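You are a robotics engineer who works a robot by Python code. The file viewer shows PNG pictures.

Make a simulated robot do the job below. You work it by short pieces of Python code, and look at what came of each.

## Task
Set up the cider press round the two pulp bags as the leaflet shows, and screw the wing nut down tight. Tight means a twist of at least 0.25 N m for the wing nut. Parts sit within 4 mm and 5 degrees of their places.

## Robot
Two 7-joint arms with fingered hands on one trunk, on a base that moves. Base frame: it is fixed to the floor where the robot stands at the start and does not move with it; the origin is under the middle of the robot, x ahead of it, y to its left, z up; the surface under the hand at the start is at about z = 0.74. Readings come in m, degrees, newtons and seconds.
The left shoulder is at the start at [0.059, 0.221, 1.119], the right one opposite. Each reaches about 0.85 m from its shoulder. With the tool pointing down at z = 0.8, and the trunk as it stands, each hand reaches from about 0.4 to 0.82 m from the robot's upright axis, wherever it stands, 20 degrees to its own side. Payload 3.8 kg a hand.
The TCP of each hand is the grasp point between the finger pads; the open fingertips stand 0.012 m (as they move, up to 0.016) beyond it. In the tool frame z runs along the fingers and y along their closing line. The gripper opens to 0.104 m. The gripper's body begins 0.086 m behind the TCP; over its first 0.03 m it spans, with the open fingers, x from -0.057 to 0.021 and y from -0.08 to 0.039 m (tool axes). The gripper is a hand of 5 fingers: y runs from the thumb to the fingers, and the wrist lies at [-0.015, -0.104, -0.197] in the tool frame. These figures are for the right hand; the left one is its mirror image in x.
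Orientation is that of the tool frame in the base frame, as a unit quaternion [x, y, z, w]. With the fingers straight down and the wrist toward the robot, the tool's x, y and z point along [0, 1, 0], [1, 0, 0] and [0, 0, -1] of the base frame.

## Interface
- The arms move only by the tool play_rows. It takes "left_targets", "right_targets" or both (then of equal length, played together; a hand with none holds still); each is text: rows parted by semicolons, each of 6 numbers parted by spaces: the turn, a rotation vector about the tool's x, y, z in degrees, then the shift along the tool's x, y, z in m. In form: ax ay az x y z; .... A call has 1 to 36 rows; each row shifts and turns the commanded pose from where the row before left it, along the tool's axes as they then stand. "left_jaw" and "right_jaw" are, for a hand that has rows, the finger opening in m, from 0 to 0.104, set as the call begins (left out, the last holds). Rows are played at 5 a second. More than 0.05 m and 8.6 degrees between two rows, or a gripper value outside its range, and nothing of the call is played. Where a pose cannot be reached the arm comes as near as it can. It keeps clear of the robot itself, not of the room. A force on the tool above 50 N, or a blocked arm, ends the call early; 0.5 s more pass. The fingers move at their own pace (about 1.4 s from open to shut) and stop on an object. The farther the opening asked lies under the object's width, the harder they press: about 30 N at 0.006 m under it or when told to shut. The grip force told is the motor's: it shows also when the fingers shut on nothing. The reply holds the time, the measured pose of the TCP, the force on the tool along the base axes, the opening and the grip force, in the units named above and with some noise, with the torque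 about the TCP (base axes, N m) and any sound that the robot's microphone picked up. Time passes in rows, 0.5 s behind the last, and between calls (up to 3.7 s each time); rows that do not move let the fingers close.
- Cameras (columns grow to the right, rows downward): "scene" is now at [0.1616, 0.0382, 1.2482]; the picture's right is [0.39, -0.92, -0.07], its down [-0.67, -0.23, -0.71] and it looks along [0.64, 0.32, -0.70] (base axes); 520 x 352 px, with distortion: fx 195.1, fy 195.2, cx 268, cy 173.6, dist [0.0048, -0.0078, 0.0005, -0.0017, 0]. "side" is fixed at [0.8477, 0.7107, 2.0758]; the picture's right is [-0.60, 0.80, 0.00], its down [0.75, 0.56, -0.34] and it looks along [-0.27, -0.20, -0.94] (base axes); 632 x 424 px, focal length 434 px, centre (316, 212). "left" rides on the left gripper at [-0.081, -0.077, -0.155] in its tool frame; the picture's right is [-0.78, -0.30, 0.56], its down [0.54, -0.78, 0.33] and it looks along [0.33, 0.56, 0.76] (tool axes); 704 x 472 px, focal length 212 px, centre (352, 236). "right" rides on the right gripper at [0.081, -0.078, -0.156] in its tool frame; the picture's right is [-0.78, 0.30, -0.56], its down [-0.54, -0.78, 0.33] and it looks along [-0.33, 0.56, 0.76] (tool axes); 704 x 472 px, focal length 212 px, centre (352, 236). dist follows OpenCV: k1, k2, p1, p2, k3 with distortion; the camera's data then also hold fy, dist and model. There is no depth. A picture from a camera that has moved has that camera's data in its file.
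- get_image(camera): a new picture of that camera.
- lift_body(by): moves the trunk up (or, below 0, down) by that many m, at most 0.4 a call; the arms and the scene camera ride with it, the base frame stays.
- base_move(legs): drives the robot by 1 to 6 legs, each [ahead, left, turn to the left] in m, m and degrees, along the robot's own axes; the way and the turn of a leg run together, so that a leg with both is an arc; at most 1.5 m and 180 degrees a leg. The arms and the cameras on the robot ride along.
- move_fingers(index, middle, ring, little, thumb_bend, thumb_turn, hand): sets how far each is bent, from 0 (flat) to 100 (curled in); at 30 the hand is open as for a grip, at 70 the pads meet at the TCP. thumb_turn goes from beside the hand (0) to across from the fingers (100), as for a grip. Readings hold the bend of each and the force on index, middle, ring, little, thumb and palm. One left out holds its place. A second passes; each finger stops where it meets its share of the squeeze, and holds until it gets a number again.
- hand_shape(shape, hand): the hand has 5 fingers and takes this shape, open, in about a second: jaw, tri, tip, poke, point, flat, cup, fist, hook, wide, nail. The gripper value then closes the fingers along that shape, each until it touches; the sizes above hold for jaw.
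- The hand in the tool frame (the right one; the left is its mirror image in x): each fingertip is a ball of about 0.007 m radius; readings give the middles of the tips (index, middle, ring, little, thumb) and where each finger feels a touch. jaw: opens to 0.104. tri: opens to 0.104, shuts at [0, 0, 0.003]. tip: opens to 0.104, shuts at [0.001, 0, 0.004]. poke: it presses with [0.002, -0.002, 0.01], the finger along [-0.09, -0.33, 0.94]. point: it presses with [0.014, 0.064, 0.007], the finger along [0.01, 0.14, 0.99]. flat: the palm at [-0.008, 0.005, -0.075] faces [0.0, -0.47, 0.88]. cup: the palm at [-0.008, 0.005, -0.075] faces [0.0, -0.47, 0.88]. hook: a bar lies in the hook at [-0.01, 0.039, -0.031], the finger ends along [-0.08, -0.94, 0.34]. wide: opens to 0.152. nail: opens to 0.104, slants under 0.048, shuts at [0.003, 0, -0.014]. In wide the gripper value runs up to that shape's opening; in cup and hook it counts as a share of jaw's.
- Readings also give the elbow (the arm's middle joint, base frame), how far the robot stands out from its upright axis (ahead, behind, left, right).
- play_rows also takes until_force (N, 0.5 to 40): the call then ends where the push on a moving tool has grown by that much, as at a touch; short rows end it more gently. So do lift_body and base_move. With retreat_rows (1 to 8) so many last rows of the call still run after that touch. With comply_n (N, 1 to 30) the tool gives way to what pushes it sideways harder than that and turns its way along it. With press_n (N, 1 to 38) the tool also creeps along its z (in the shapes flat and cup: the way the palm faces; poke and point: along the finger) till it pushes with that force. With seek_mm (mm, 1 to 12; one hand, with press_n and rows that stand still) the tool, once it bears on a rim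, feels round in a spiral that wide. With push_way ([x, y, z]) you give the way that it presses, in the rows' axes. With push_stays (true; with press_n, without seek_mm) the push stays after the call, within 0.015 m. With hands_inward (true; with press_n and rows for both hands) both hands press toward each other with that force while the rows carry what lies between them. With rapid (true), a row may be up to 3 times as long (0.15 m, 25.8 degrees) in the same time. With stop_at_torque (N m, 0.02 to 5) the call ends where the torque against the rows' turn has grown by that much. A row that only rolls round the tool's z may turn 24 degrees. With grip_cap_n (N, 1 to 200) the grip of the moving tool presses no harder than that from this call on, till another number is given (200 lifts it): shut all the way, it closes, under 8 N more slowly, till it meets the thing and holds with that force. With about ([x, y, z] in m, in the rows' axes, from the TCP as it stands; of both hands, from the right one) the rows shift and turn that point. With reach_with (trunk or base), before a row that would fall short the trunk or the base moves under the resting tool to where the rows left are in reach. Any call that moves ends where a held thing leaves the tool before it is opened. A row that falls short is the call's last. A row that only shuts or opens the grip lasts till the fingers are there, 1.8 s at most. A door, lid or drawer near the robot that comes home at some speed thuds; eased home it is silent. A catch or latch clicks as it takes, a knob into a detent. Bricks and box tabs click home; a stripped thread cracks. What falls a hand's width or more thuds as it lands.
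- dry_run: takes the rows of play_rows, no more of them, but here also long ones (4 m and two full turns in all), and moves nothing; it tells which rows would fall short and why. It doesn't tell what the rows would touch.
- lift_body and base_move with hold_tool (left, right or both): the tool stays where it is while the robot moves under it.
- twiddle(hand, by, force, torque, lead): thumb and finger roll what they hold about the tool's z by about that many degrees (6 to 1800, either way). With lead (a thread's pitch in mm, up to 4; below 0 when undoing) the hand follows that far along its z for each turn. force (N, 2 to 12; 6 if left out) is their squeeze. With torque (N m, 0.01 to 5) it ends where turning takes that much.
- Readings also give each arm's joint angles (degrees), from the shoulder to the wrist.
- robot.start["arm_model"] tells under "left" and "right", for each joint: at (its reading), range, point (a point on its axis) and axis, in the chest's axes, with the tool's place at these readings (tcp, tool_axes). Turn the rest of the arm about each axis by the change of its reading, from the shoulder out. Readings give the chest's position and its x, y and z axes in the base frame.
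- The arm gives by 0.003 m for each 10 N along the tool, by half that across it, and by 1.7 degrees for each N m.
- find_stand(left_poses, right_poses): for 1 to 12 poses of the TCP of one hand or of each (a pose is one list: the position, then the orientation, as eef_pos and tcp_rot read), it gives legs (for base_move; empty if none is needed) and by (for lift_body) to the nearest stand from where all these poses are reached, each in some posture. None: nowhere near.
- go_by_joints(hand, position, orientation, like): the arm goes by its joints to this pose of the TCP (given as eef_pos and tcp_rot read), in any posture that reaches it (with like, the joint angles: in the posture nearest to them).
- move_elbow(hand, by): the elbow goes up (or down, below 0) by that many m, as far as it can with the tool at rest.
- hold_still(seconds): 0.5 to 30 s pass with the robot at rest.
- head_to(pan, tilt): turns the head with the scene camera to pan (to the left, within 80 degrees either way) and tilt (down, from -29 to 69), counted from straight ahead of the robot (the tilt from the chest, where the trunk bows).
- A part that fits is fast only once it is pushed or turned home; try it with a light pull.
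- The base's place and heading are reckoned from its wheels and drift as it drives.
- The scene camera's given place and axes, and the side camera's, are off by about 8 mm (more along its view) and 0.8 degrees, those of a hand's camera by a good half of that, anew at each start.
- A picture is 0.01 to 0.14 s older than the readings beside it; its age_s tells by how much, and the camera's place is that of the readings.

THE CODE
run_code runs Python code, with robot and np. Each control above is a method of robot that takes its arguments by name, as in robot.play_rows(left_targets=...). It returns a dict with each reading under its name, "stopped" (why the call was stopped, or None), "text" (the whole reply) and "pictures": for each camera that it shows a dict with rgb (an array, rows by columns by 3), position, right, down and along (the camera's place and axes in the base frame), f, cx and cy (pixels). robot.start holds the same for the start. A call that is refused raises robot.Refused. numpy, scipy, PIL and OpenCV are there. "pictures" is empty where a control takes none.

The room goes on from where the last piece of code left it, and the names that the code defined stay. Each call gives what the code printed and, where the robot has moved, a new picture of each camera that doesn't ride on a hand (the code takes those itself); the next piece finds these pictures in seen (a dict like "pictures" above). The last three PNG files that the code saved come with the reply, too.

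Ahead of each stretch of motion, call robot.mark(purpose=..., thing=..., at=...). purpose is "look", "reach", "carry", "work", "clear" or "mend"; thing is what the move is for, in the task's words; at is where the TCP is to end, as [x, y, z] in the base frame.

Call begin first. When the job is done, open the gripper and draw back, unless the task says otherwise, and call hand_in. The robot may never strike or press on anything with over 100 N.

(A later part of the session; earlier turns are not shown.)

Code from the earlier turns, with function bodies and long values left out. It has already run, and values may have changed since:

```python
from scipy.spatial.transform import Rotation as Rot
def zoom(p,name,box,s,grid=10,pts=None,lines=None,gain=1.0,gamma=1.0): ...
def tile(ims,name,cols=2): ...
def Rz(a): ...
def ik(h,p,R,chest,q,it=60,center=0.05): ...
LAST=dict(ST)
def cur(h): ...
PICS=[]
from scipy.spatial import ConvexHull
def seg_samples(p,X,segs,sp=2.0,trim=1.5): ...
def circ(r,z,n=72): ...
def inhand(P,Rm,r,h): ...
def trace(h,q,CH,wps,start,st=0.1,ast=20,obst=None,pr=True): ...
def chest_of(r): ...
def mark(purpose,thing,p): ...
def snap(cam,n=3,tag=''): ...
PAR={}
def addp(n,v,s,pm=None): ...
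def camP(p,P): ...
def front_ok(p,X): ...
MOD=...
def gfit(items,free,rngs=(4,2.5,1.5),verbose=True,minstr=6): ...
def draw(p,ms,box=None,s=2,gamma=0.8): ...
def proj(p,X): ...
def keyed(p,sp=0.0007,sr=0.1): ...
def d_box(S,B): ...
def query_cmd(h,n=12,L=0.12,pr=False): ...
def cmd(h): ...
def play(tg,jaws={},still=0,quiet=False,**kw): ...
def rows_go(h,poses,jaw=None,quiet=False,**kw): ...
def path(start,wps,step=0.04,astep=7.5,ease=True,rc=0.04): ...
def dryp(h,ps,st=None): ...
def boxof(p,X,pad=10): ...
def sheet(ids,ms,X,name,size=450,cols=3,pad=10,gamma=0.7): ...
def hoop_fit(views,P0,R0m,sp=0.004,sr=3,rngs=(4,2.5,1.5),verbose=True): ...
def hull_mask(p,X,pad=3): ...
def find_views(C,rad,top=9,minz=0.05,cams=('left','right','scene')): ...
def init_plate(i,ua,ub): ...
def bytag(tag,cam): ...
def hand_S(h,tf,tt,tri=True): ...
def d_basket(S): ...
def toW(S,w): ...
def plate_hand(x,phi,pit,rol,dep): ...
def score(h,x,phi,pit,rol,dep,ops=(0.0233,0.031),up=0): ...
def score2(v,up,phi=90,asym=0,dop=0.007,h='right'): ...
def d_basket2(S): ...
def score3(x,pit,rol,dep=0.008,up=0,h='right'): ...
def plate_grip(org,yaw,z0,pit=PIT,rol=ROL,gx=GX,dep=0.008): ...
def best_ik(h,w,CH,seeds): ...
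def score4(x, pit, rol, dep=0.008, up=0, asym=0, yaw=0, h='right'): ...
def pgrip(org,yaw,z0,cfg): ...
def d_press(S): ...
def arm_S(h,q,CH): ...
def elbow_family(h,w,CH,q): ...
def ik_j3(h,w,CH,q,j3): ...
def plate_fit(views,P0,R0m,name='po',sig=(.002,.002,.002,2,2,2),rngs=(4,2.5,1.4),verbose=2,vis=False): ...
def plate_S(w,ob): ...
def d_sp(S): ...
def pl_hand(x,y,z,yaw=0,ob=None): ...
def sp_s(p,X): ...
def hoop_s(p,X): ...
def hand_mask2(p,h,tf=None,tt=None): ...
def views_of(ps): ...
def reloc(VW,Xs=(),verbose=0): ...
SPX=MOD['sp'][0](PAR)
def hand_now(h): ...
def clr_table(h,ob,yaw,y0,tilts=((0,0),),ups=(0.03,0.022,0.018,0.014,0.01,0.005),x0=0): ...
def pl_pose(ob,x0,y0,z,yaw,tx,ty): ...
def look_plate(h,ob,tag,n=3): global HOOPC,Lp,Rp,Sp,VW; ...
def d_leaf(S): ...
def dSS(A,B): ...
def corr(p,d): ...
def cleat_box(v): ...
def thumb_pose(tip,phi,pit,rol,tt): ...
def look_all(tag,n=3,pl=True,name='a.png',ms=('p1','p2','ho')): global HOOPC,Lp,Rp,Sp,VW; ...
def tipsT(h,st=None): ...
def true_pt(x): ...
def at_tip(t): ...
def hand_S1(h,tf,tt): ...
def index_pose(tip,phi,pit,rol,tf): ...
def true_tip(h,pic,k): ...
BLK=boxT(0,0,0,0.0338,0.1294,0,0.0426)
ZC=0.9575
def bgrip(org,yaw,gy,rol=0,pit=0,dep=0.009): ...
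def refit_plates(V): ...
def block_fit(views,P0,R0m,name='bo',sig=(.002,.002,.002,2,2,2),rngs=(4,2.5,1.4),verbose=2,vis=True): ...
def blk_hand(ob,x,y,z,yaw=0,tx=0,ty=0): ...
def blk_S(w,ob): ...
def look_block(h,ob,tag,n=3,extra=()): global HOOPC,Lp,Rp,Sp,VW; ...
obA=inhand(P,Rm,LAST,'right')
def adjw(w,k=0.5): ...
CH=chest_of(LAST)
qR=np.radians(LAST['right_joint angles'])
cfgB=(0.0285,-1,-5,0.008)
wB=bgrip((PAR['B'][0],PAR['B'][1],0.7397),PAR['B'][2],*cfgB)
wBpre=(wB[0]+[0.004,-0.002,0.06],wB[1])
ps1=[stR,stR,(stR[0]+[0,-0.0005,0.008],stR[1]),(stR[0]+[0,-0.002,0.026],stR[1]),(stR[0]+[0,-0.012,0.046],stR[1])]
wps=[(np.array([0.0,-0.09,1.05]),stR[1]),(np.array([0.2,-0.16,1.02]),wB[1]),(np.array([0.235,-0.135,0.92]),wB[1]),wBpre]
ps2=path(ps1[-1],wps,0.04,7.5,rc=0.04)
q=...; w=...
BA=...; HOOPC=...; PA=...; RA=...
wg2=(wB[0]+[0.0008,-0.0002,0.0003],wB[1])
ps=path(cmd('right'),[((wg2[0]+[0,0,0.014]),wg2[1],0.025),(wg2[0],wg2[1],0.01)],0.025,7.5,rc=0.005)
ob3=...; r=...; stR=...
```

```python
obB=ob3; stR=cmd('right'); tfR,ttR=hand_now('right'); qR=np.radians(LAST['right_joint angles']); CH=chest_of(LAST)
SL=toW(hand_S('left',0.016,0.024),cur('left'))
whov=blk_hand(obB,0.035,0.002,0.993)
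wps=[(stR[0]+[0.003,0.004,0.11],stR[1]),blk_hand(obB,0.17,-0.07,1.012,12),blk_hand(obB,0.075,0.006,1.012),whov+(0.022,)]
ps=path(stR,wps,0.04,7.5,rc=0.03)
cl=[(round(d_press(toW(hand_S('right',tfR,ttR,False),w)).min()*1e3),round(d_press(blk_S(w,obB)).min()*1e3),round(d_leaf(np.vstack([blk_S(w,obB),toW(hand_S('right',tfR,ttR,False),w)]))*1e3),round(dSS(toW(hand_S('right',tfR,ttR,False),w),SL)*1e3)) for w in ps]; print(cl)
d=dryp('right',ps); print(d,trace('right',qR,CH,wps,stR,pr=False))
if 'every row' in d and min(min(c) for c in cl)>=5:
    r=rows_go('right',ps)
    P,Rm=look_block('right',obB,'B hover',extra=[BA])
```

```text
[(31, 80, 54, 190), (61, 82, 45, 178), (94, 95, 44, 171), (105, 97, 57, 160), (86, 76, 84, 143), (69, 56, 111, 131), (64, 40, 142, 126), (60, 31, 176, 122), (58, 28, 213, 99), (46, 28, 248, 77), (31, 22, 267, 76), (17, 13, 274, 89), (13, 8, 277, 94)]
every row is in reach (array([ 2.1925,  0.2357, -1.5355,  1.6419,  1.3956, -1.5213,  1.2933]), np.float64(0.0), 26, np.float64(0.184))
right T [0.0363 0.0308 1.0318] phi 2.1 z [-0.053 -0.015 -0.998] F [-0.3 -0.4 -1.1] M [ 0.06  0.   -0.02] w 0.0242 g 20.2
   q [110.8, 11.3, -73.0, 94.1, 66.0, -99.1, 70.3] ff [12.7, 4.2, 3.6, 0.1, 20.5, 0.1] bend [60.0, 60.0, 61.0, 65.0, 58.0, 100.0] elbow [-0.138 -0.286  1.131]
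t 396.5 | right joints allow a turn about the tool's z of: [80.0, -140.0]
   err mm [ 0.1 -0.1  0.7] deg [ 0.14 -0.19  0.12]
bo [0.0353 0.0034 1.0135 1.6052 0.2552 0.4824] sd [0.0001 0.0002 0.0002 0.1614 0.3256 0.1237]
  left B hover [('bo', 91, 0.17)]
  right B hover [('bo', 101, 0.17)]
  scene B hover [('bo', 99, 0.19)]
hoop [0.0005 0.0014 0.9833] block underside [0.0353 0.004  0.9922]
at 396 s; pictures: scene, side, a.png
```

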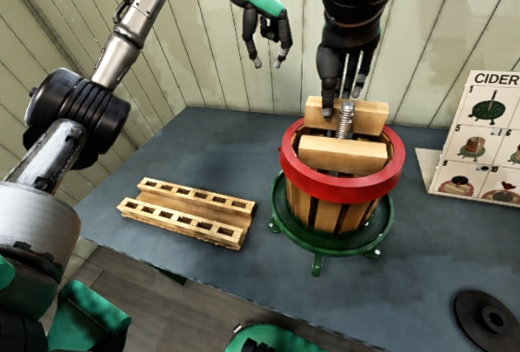

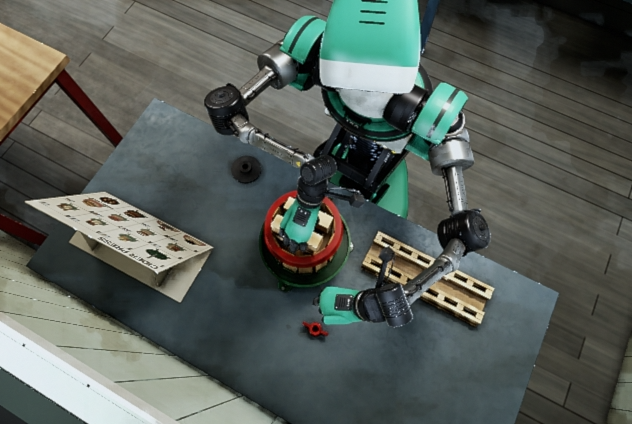

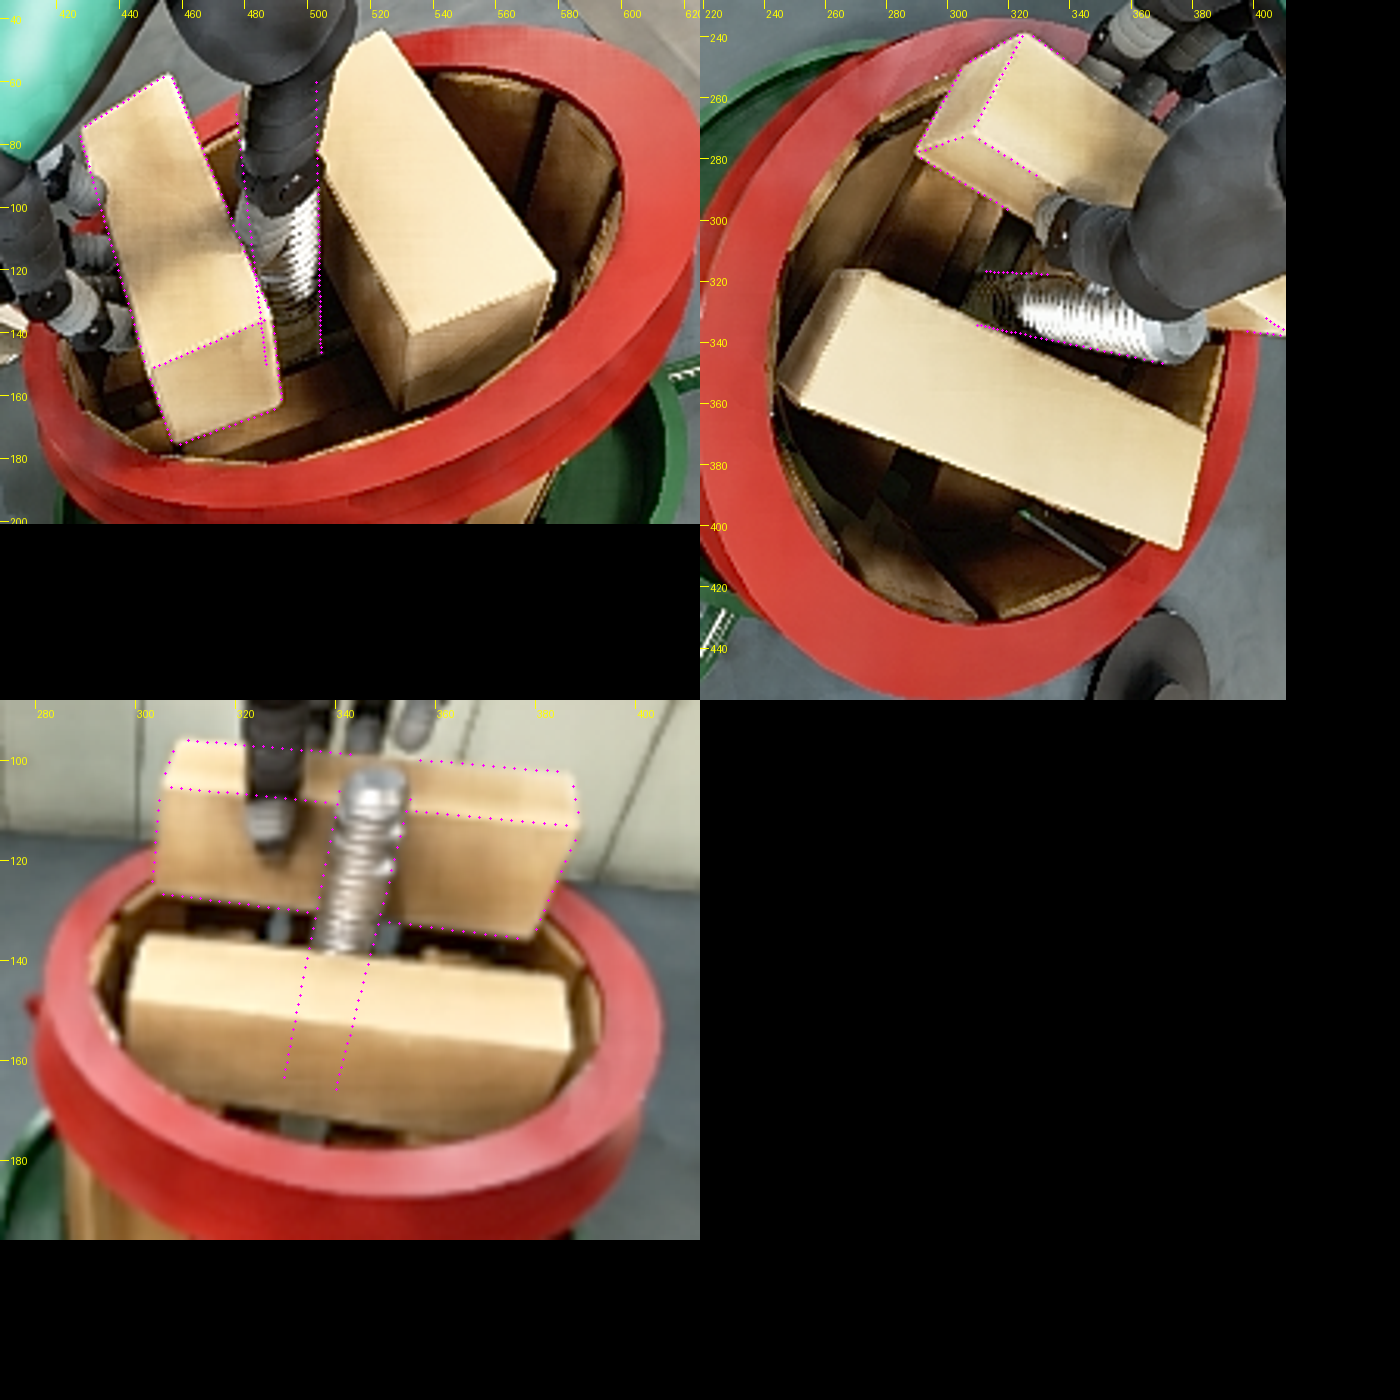

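```python
obB=inhand(P,Rm,LAST,'right'); e_=cur('right')[0]-cmd('right')[0]; Re_=cur('right')[1]@cmd('right')[1].T; print(e_)
w1=adjw(blk_hand(obB,0.0298,0.001,0.9895)); w2=adjw(blk_hand(obB,0.0298,0.001,0.974)); w3=adjw(blk_hand(obB,0.0307,0.0003,0.963)); w4=adjw(blk_hand(obB,0.0307,0.0003,0.9563))
for w in(w1,w2,w4): S=toW(hand_S('right',tfR,ttR,False),w); print('sp %.1f bask %.1f A %.1f | block sp %.1f bask %.1f'%(d_sp(S)*1e3,d_basket2(S)*1e3,d_box(S,BA).min()*1e3,d_sp(blk_S(w,obB))*1e3,d_basket2(blk_S(w,obB))*1e3))
ps=path(cmd('right'),[w1+(0.004,),w2+(0.005,),w3+(0.005,),w4+(0.003,)],0.005,2,rc=0.002,ease=False); print(len(ps))
r=rows_go('right',ps,until_force=3)
print(r.get('right_touch'))
P,Rm=look_block('right',obB,'B low',extra=[BA])
```

```text
[ 0.0001 -0.0001  0.0007]
sp 11.0 bask 38.9 A 26.8 | block sp 2.5 bask 6.9
sp 11.0 bask 26.3 A 17.4 | block sp 2.5 bask 1.5
sp 7.2 bask 15.7 A 14.2 | block sp 3.4 bask 1.6
10
right T [0.0326 0.0288 0.996 ] phi 1.7 z [-0.052 -0.046 -0.998] F [-1.4  0.   1.9] M [ 0.03 -0.02  0.  ] w 0.0242 g 19.6
   q [111.3, 12.7, -79.3, 97.4, 66.2, -95.8, 73.9] ff [12.4, 4.1, 3.6, 0.1, 20.6, 0.0] bend [60.0, 60.0, 61.0, 65.0, 58.0, 100.0] elbow [-0.14  -0.294  1.131]
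t 399.0 | right joints allow a turn about the tool's z of: [90.0, -140.0]
   err mm [0.9 0.6 1.2] deg [-0.05  0.01  0.33]
[[0.0064, 0.0164, 0.0045], [-0.0101, 0.0146, 0.0037], [-0.0282, 0.015, 0.0012], None, [-0.0001, -0.019, 0.0035]]
bo [ 0.0302  0.001   0.9797  0.0695 -0.1346 -0.0993] sd [0.0003 0.0002 0.0003 0.2768 0.3692 0.3106]
  left B low [('bo', 53, 0.16)]
  right B low [('bo', 79, 0.23)]
  scene B low [('bo', 63, 0.14)]
hoop [0.0007 0.0012 0.9832] block underside [0.0302 0.001  0.9584]
at 399 s; pictures: scene, side, a.png
```

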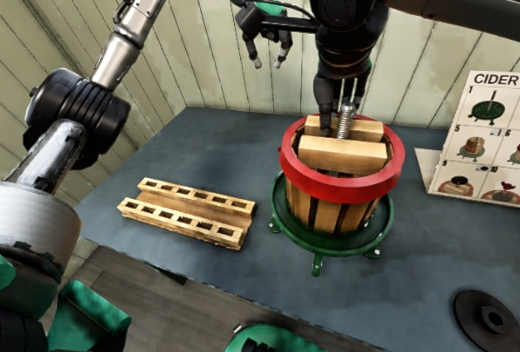

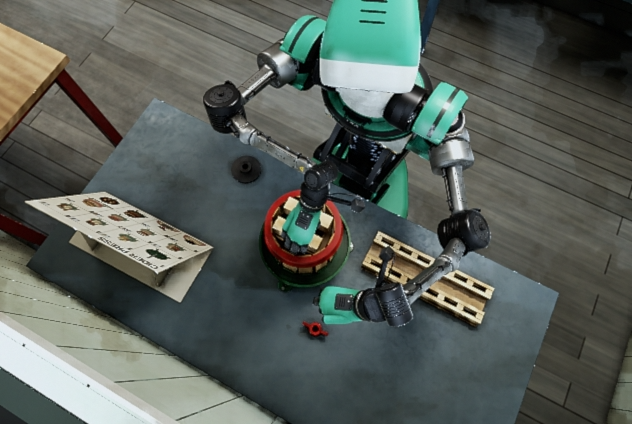

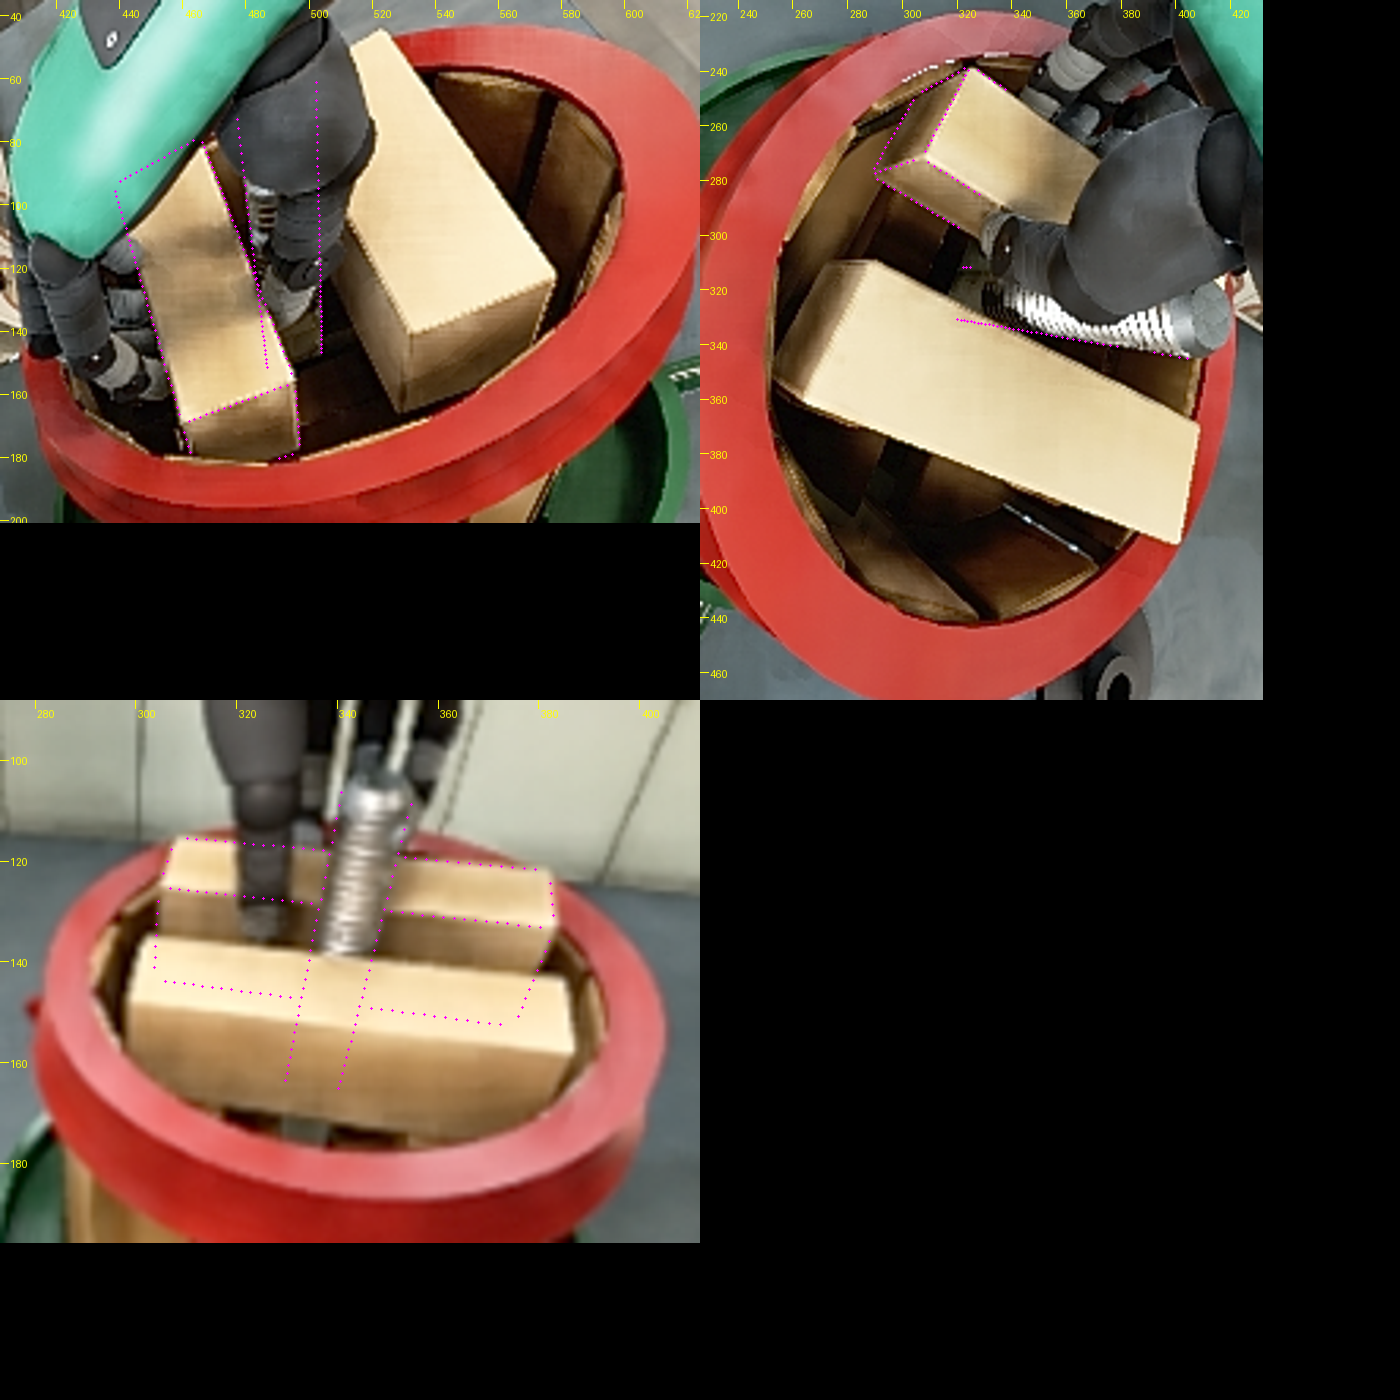

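```python
PB=P.copy(); RB=Rm.copy(); BB=BLK@RB.T+PB
DC0=np.array([-0.147,-0.307,0.75])
idsD=find_views(DC0,0.05,top=9)
ims=[]
for i in idsD:
    p_=PICS[i]; c=camP(p_,PAR); X=np.vstack([circ(0.05,0.74,24),circ(0.02,0.766,16)])+[DC0[0],DC0[1],0]; b=boxof(p_,X,8); ims.append(zoom(c,None,b,450/max(b[2]-b[0],b[3]-b[1]),0,pts=X,gamma=0.55))
tile(ims,'a.png',3)
NC0=np.array([0.205,0.142,0.755])
idsN=find_views(NC0,0.04,top=9)
ims=[]
for i in idsN:
    p_=PICS[i]; c=camP(p_,PAR); X=np.vstack([circ(0.018,0.74,16),circ(0.018,0.7635,16)])+[NC0[0],NC0[1],0]; b=boxof(p_,circ(0.045,0.76,16)+[NC0[0],NC0[1],0],6); ims.append(zoom(c,None,b,450/max(b[2]-b[0],b[3]-b[1]),0,pts=X,gamma=0.7))
tile(ims,'b.png',3)
```

```text
5423 (158, 'right', 'ep3', array([-0.03, -0.38,  1.17]))
5103 (117, 'left', 'st11pre', array([-0.22, -0.02,  1.15]))
3956 (173, 'right', 'pl1 rest', array([-0.03, -0.38,  1.23]))
3614 (64, 'left', 'st1in2', array([-0.07, -0.04,  1.13]))
2840 (19, 'left', '', array([-0.32, -0.1 ,  1.18]))
2094 (214, 'right', 'A low', array([-0.11,  0.03,  1.16]))
2031 (141, 'left', 'hoop on', array([-0.18,  0.12,  1.14]))
1751 (169, 'left', 'pl1 dropped', array([-0.14,  0.06,  1.08]))
1408 (139, 'scene', 'hoop pre-place', array([-0.41, -0.01,  1.37]))
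8775 (36, 'right', 'at bag2', array([0.16, 0.04, 0.91]))
7237 (219, 'right', 'B up', array([ 0.14, -0.07,  0.99]))
6185 (33, 'right', 'pre bag2', array([0.15, 0.04, 0.98]))
5782 (134, 'left', 'hoop grip', array([0.01, 0.24, 0.93]))
2829 (131, 'left', 'hoop pre', array([-0.01,  0.23,  1.02]))
1303 (107, 'left', 'st8in', array([-0.09,  0.18,  1.13]))
1265 (95, 'left', 'st5in', array([ 0.07, -0.04,  1.13]))
1123 (224, 'right', 'B low', array([-0.04,  0.11,  1.16]))
1056 (93, 'left', 'st5pre', array([ 0.03, -0.02,  1.17]))
at 399 s; pictures: a.png, b.png
```

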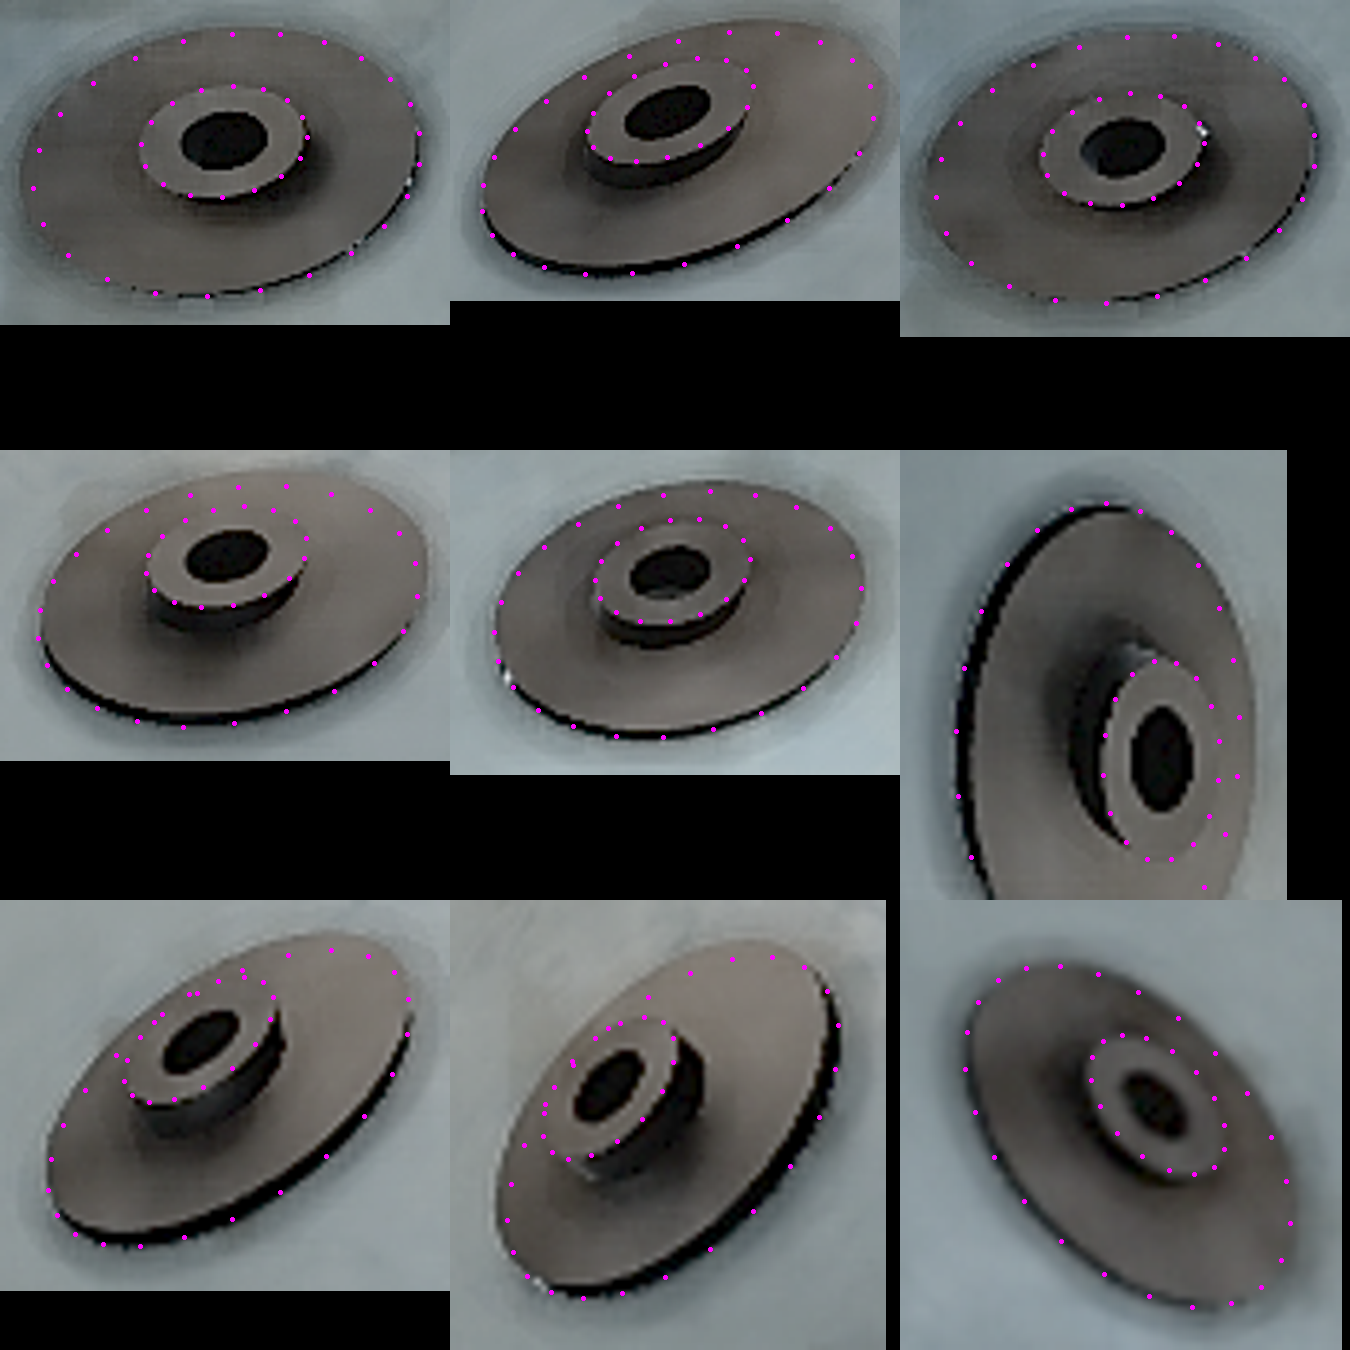

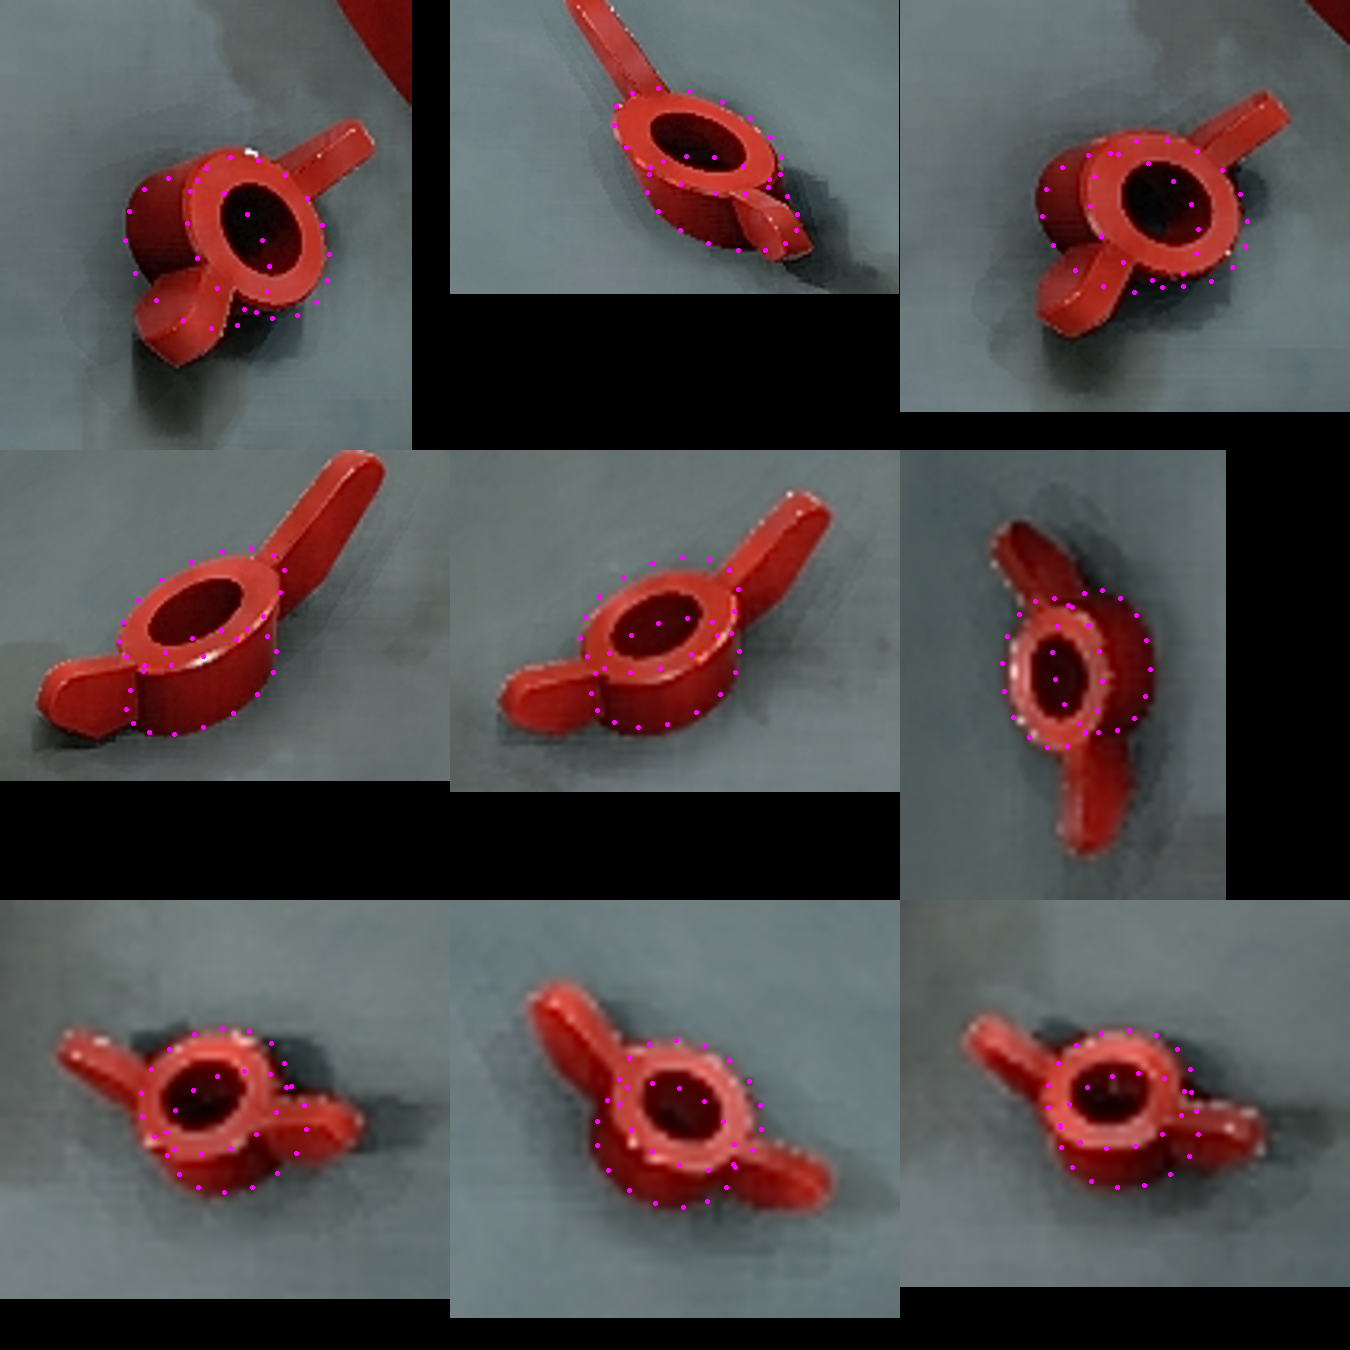

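```python
NC_=32
def union_sampler(parts,loops,front=()):
    """parts: index arrays of convex parts; loops: closed curves always seen; front: (loop,centre idx) whose camera-facing half is seen"""
    def s(p,X):
        if not front_ok(p,X).all(): return np.zeros(0,int),np.zeros(0,int),np.zeros(0)
        uv=proj(p,X); H=[]
        for a in parts: h=ConvexHull(uv[a]); H.append((a[h.vertices],h.equations))
        I=[];J=[];T=[]
        for k,(v,_) in enumerate(H):
            i,j,t=seg_samples(p,X,list(zip(v,np.roll(v,-1))),1.5,0.0); q=uv[i]*(1-t[:,None])+uv[j]*t[:,None]; ok=np.ones(len(i),bool)
            for m,(_,E) in enumerate(H):
                if m!=k: ok&=(q@E[:,:2].T+E[:,2]).max(1)>1.0
            I+=list(i[ok]);J+=list(j[ok]);T+=list(t[ok])
        for a in loops:
            i,j,t=seg_samples(p,X,list(zip(a,np.roll(a,-1))),1.5,0.0); I+=list(i);J+=list(j);T+=list(t)
        for a in front:
            c_=X[a].mean(0); v=p['position']-c_; nrm=np.cross(X[a[0]]-c_,X[a[len(a)//4]]-c_); nrm/=np.linalg.norm(nrm); v=v-(v@nrm)*nrm; v/=np.linalg.norm(v)
            sg=[(x,y) for x,y in zip(a,np.roll(a,-1)) if ((X[x]+X[y])/2-c_)@v>0.35*np.linalg.norm(X[x]-c_)]
            i,j,t=seg_samples(p,X,sg,1.5,0.0); I+=list(i);J+=list(j);T+=list(t)
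        return np.array(I,int),np.array(J,int),np.array(T)
    return s
ar=lambda k,n=1: np.arange(k*NC_,(k+n)*NC_)
def disc_local(g):
    R_,t_,rh,zb,H_,ri=g; return np.vstack([circ(R_,0,NC_),circ(R_,t_,NC_),circ(rh,zb,NC_),circ(rh,H_,NC_),circ(ri,H_,NC_)])
disc_s=union_sampler([ar(0,2),ar(2,2)],[ar(4)],[ar(3),ar(2)])
addp('dg',np.array([0.0502,0.007,0.0203,0.0107,0.0257,0.011]),[.001,.002,.001,.002,.002,.001]); addp('dp',np.array([-0.147,-0.307]),[.003,.003])
MOD['dt']=(lambda P:disc_local(P['dg'])+[P['dp'][0],P['dp'][1],0.7397],disc_s)
VD=[PICS[i] for i in idsD]; ks=[keyed(v,0.001,0.15) for v in VD]
kept={k:PAR[k].copy() for k in ks}
gfit([(v,['dt']) for v in VD],['dg','dp'],rngs=(3,2,1.5),verbose=2,minstr=3)
sheet(VD,['dt'],MOD['dt'][0](PAR),'a.png',size=450,cols=3,pad=6,gamma=0.55)
def nut_local(g):
    r_,h_,ri,w_=g[:4]; poly=np.array([[0.014,g[4]],[g[5],g[6]],[g[7],g[8]],[g[9],g[10]],[g[11],g[12]],[0.014,g[13]]])
    W=[np.array([[sx*s_,sy*w_/2,z_] for s_,z_ in poly for sy in(-1,1)]) for sx in(1,-1)]
    return np.vstack([circ(r_,0,NC_),circ(r_,h_,NC_),circ(ri,h_,NC_)]+W)
nut_s=union_sampler([ar(0,2),3*NC_+np.arange(12),3*NC_+12+np.arange(12)],[ar(2)])
addp('ng',np.array([0.018,0.0236,0.0105,0.008,0.005,0.029,0.009,0.043,0.027,0.042,0.033,0.037,0.035,0.02]),[.001,.002,.001,.002]+[.003]*10); addp('np',np.array([0.2045,0.143,90.]),[.003,.003,8])
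MOD['nt']=(lambda P:nut_local(P['ng'])@Rz(P['np'][2]).T+[P['np'][0],P['np'][1],0.7397],nut_s,np.array([1,-0.5,-0.5]))
VN=[PICS[i] for i in idsN]+[bytag('B pre','right')]
sheet(VN[:9],['nt'],MOD['nt'][0](PAR),'b.png',size=450,cols=3,pad=8,gamma=0.7)
```

```text
dg [0.0509 0.0063 0.02   0.0094 0.0257 0.0105] sd [0.0001 0.0002 0.0002 0.0005 0.0002 0.0001]
dp [-0.1477 -0.307 ] sd [0.0001 0.0001]
  right ep3 [('dt', 233, 0.22)]
  left st11pre [('dt', 248, 0.31)]
  right pl1 rest [('dt', 206, 0.26)]
  left st1in2 [('dt', 207, 0.25)]
  left  [('dt', 182, 0.21)]
  right A low [('dt', 147, 0.32)]
  left hoop on [('dt', 161, 0.18)]
  left pl1 dropped [('dt', 146, 0.19)]
  scene hoop pre-place [('dt', 138, 0.17)]
at 399 s; pictures: a.png, b.png
```

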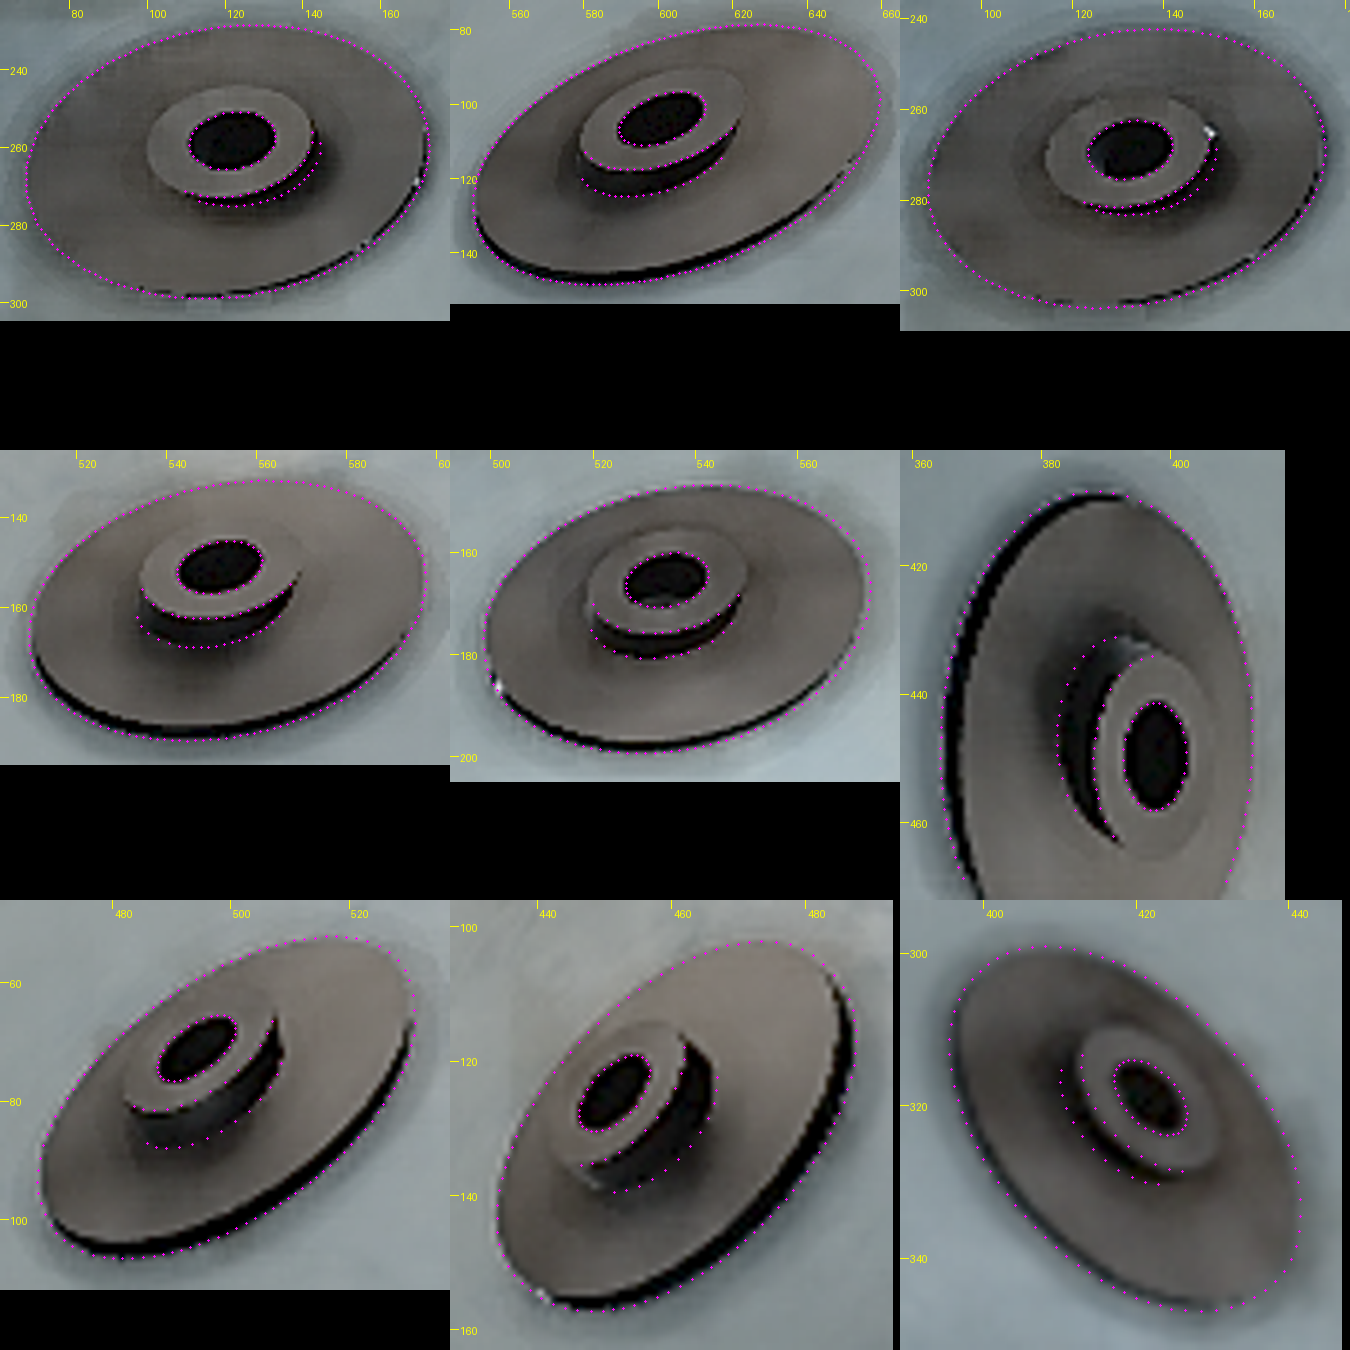

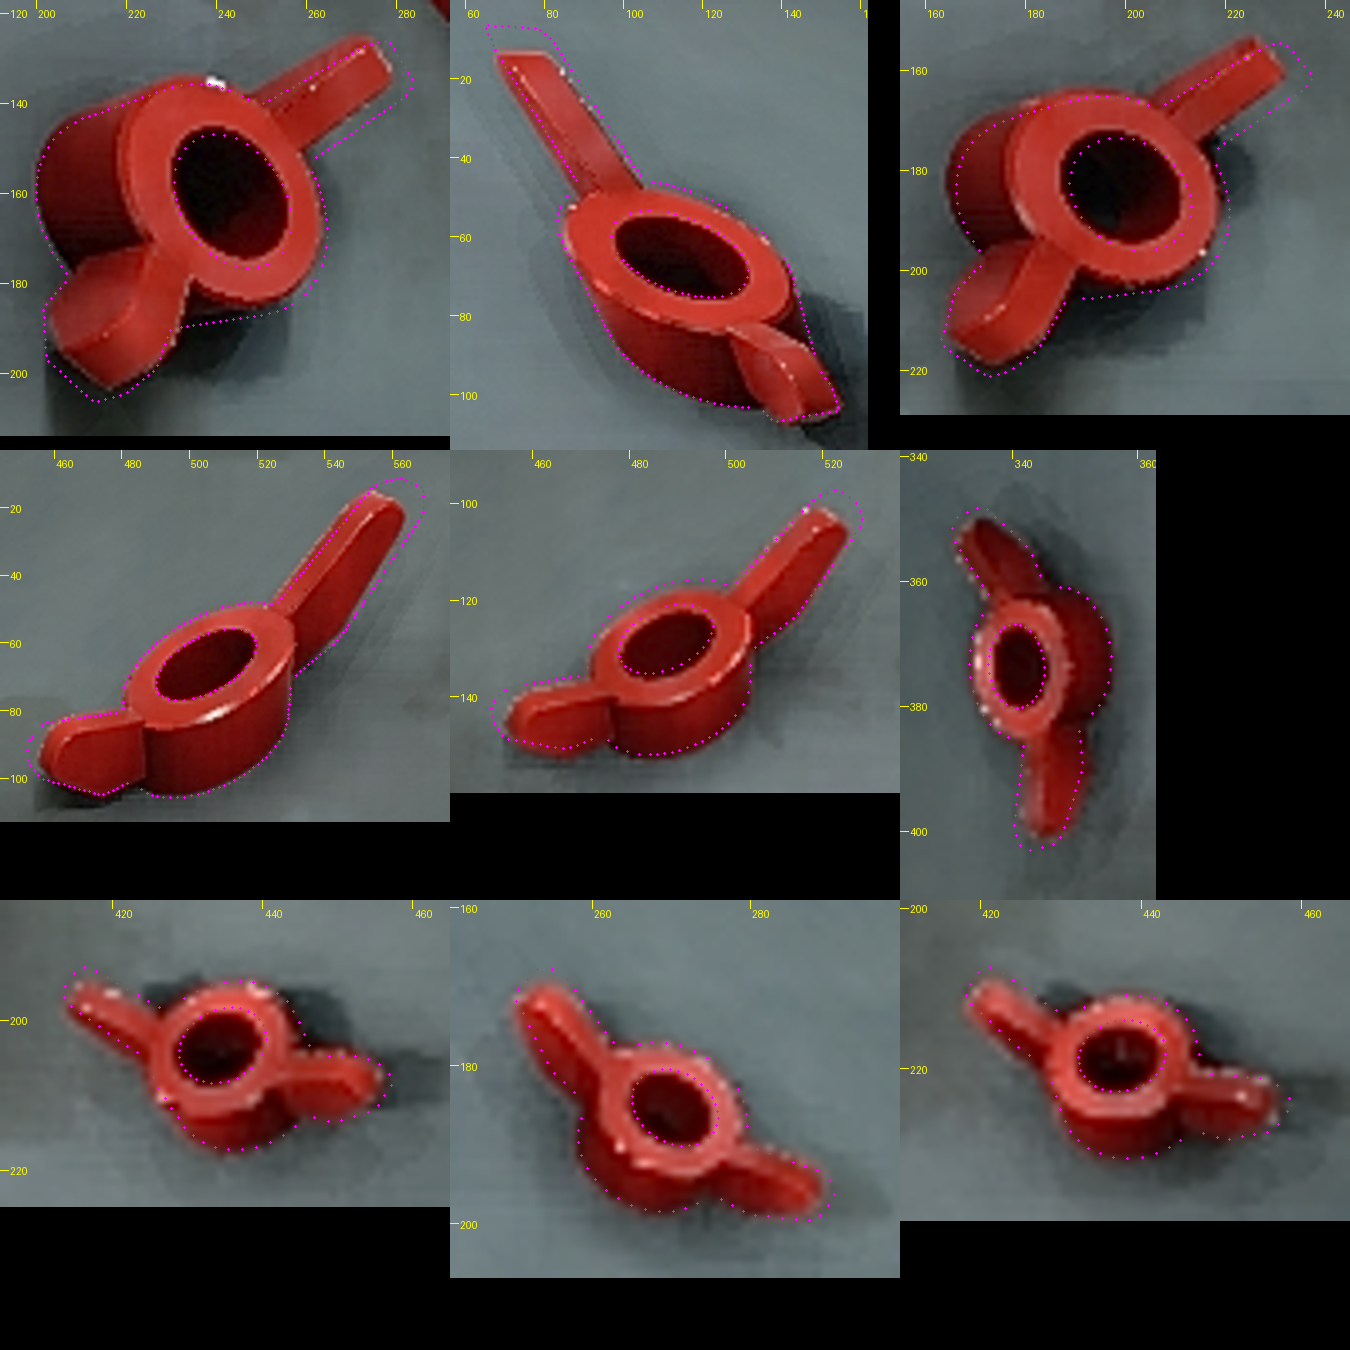

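```python
MOD['nt']=(MOD['nt'][0],nut_s)
addp('ng',np.array([0.0178,0.023,0.0105,0.0075,0.005,0.028,0.009,0.040,0.025,0.039,0.031,0.035,0.033,0.02]),[.001,.002,.001,.002]+[.003]*10); addp('np',np.array([0.2035,0.143,88.]),[.003,.003,8])
VN2=[]
for v in VN:
    q=dict(v); q.pop('key',None); q['_keep']=v; VN2.append(q); keyed(q,0.001,0.1)
gfit([(v,['nt']) for v in VN2],['np']+[v['key'] for v in VN2],rngs=(4,2.5),verbose=0)
gfit([(v,['nt']) for v in VN2],['ng','np']+[v['key'] for v in VN2],rngs=(3,2,1.5,1.2),verbose=0)
print(PAR['ng'].round(4),PAR['np']); print([PAR[v['key']][:3].round(4).tolist() for v in VN2])
sheet(VN2[:9],['nt'],MOD['nt'][0](PAR),'b.png',size=450,cols=3,pad=8,gamma=0.7)
```

```text
[0.0176 0.0235 0.0102 0.0075 0.0045 0.0297 0.0094 0.0408 0.0256 0.0388 0.0314 0.0341 0.0345 0.0217] [ 0.2038  0.143  92.6036]
[[0.0, 0.0007, -0.0], [-0.0005, -0.0002, -0.0006], [0.0005, 0.0005, 0.0008], [0.0002, 0.0004, -0.0], [-0.0004, -0.0009, -0.0003], [0.0005, 0.0003, -0.0002], [0.0015, 0.0001, -0.0006], [-0.0007, -0.0001, -0.0004], [-0.0, 0.0007, 0.0], [-0.0009, 0.0001, -0.0004]]
at 399 s; pictures: b.png
```

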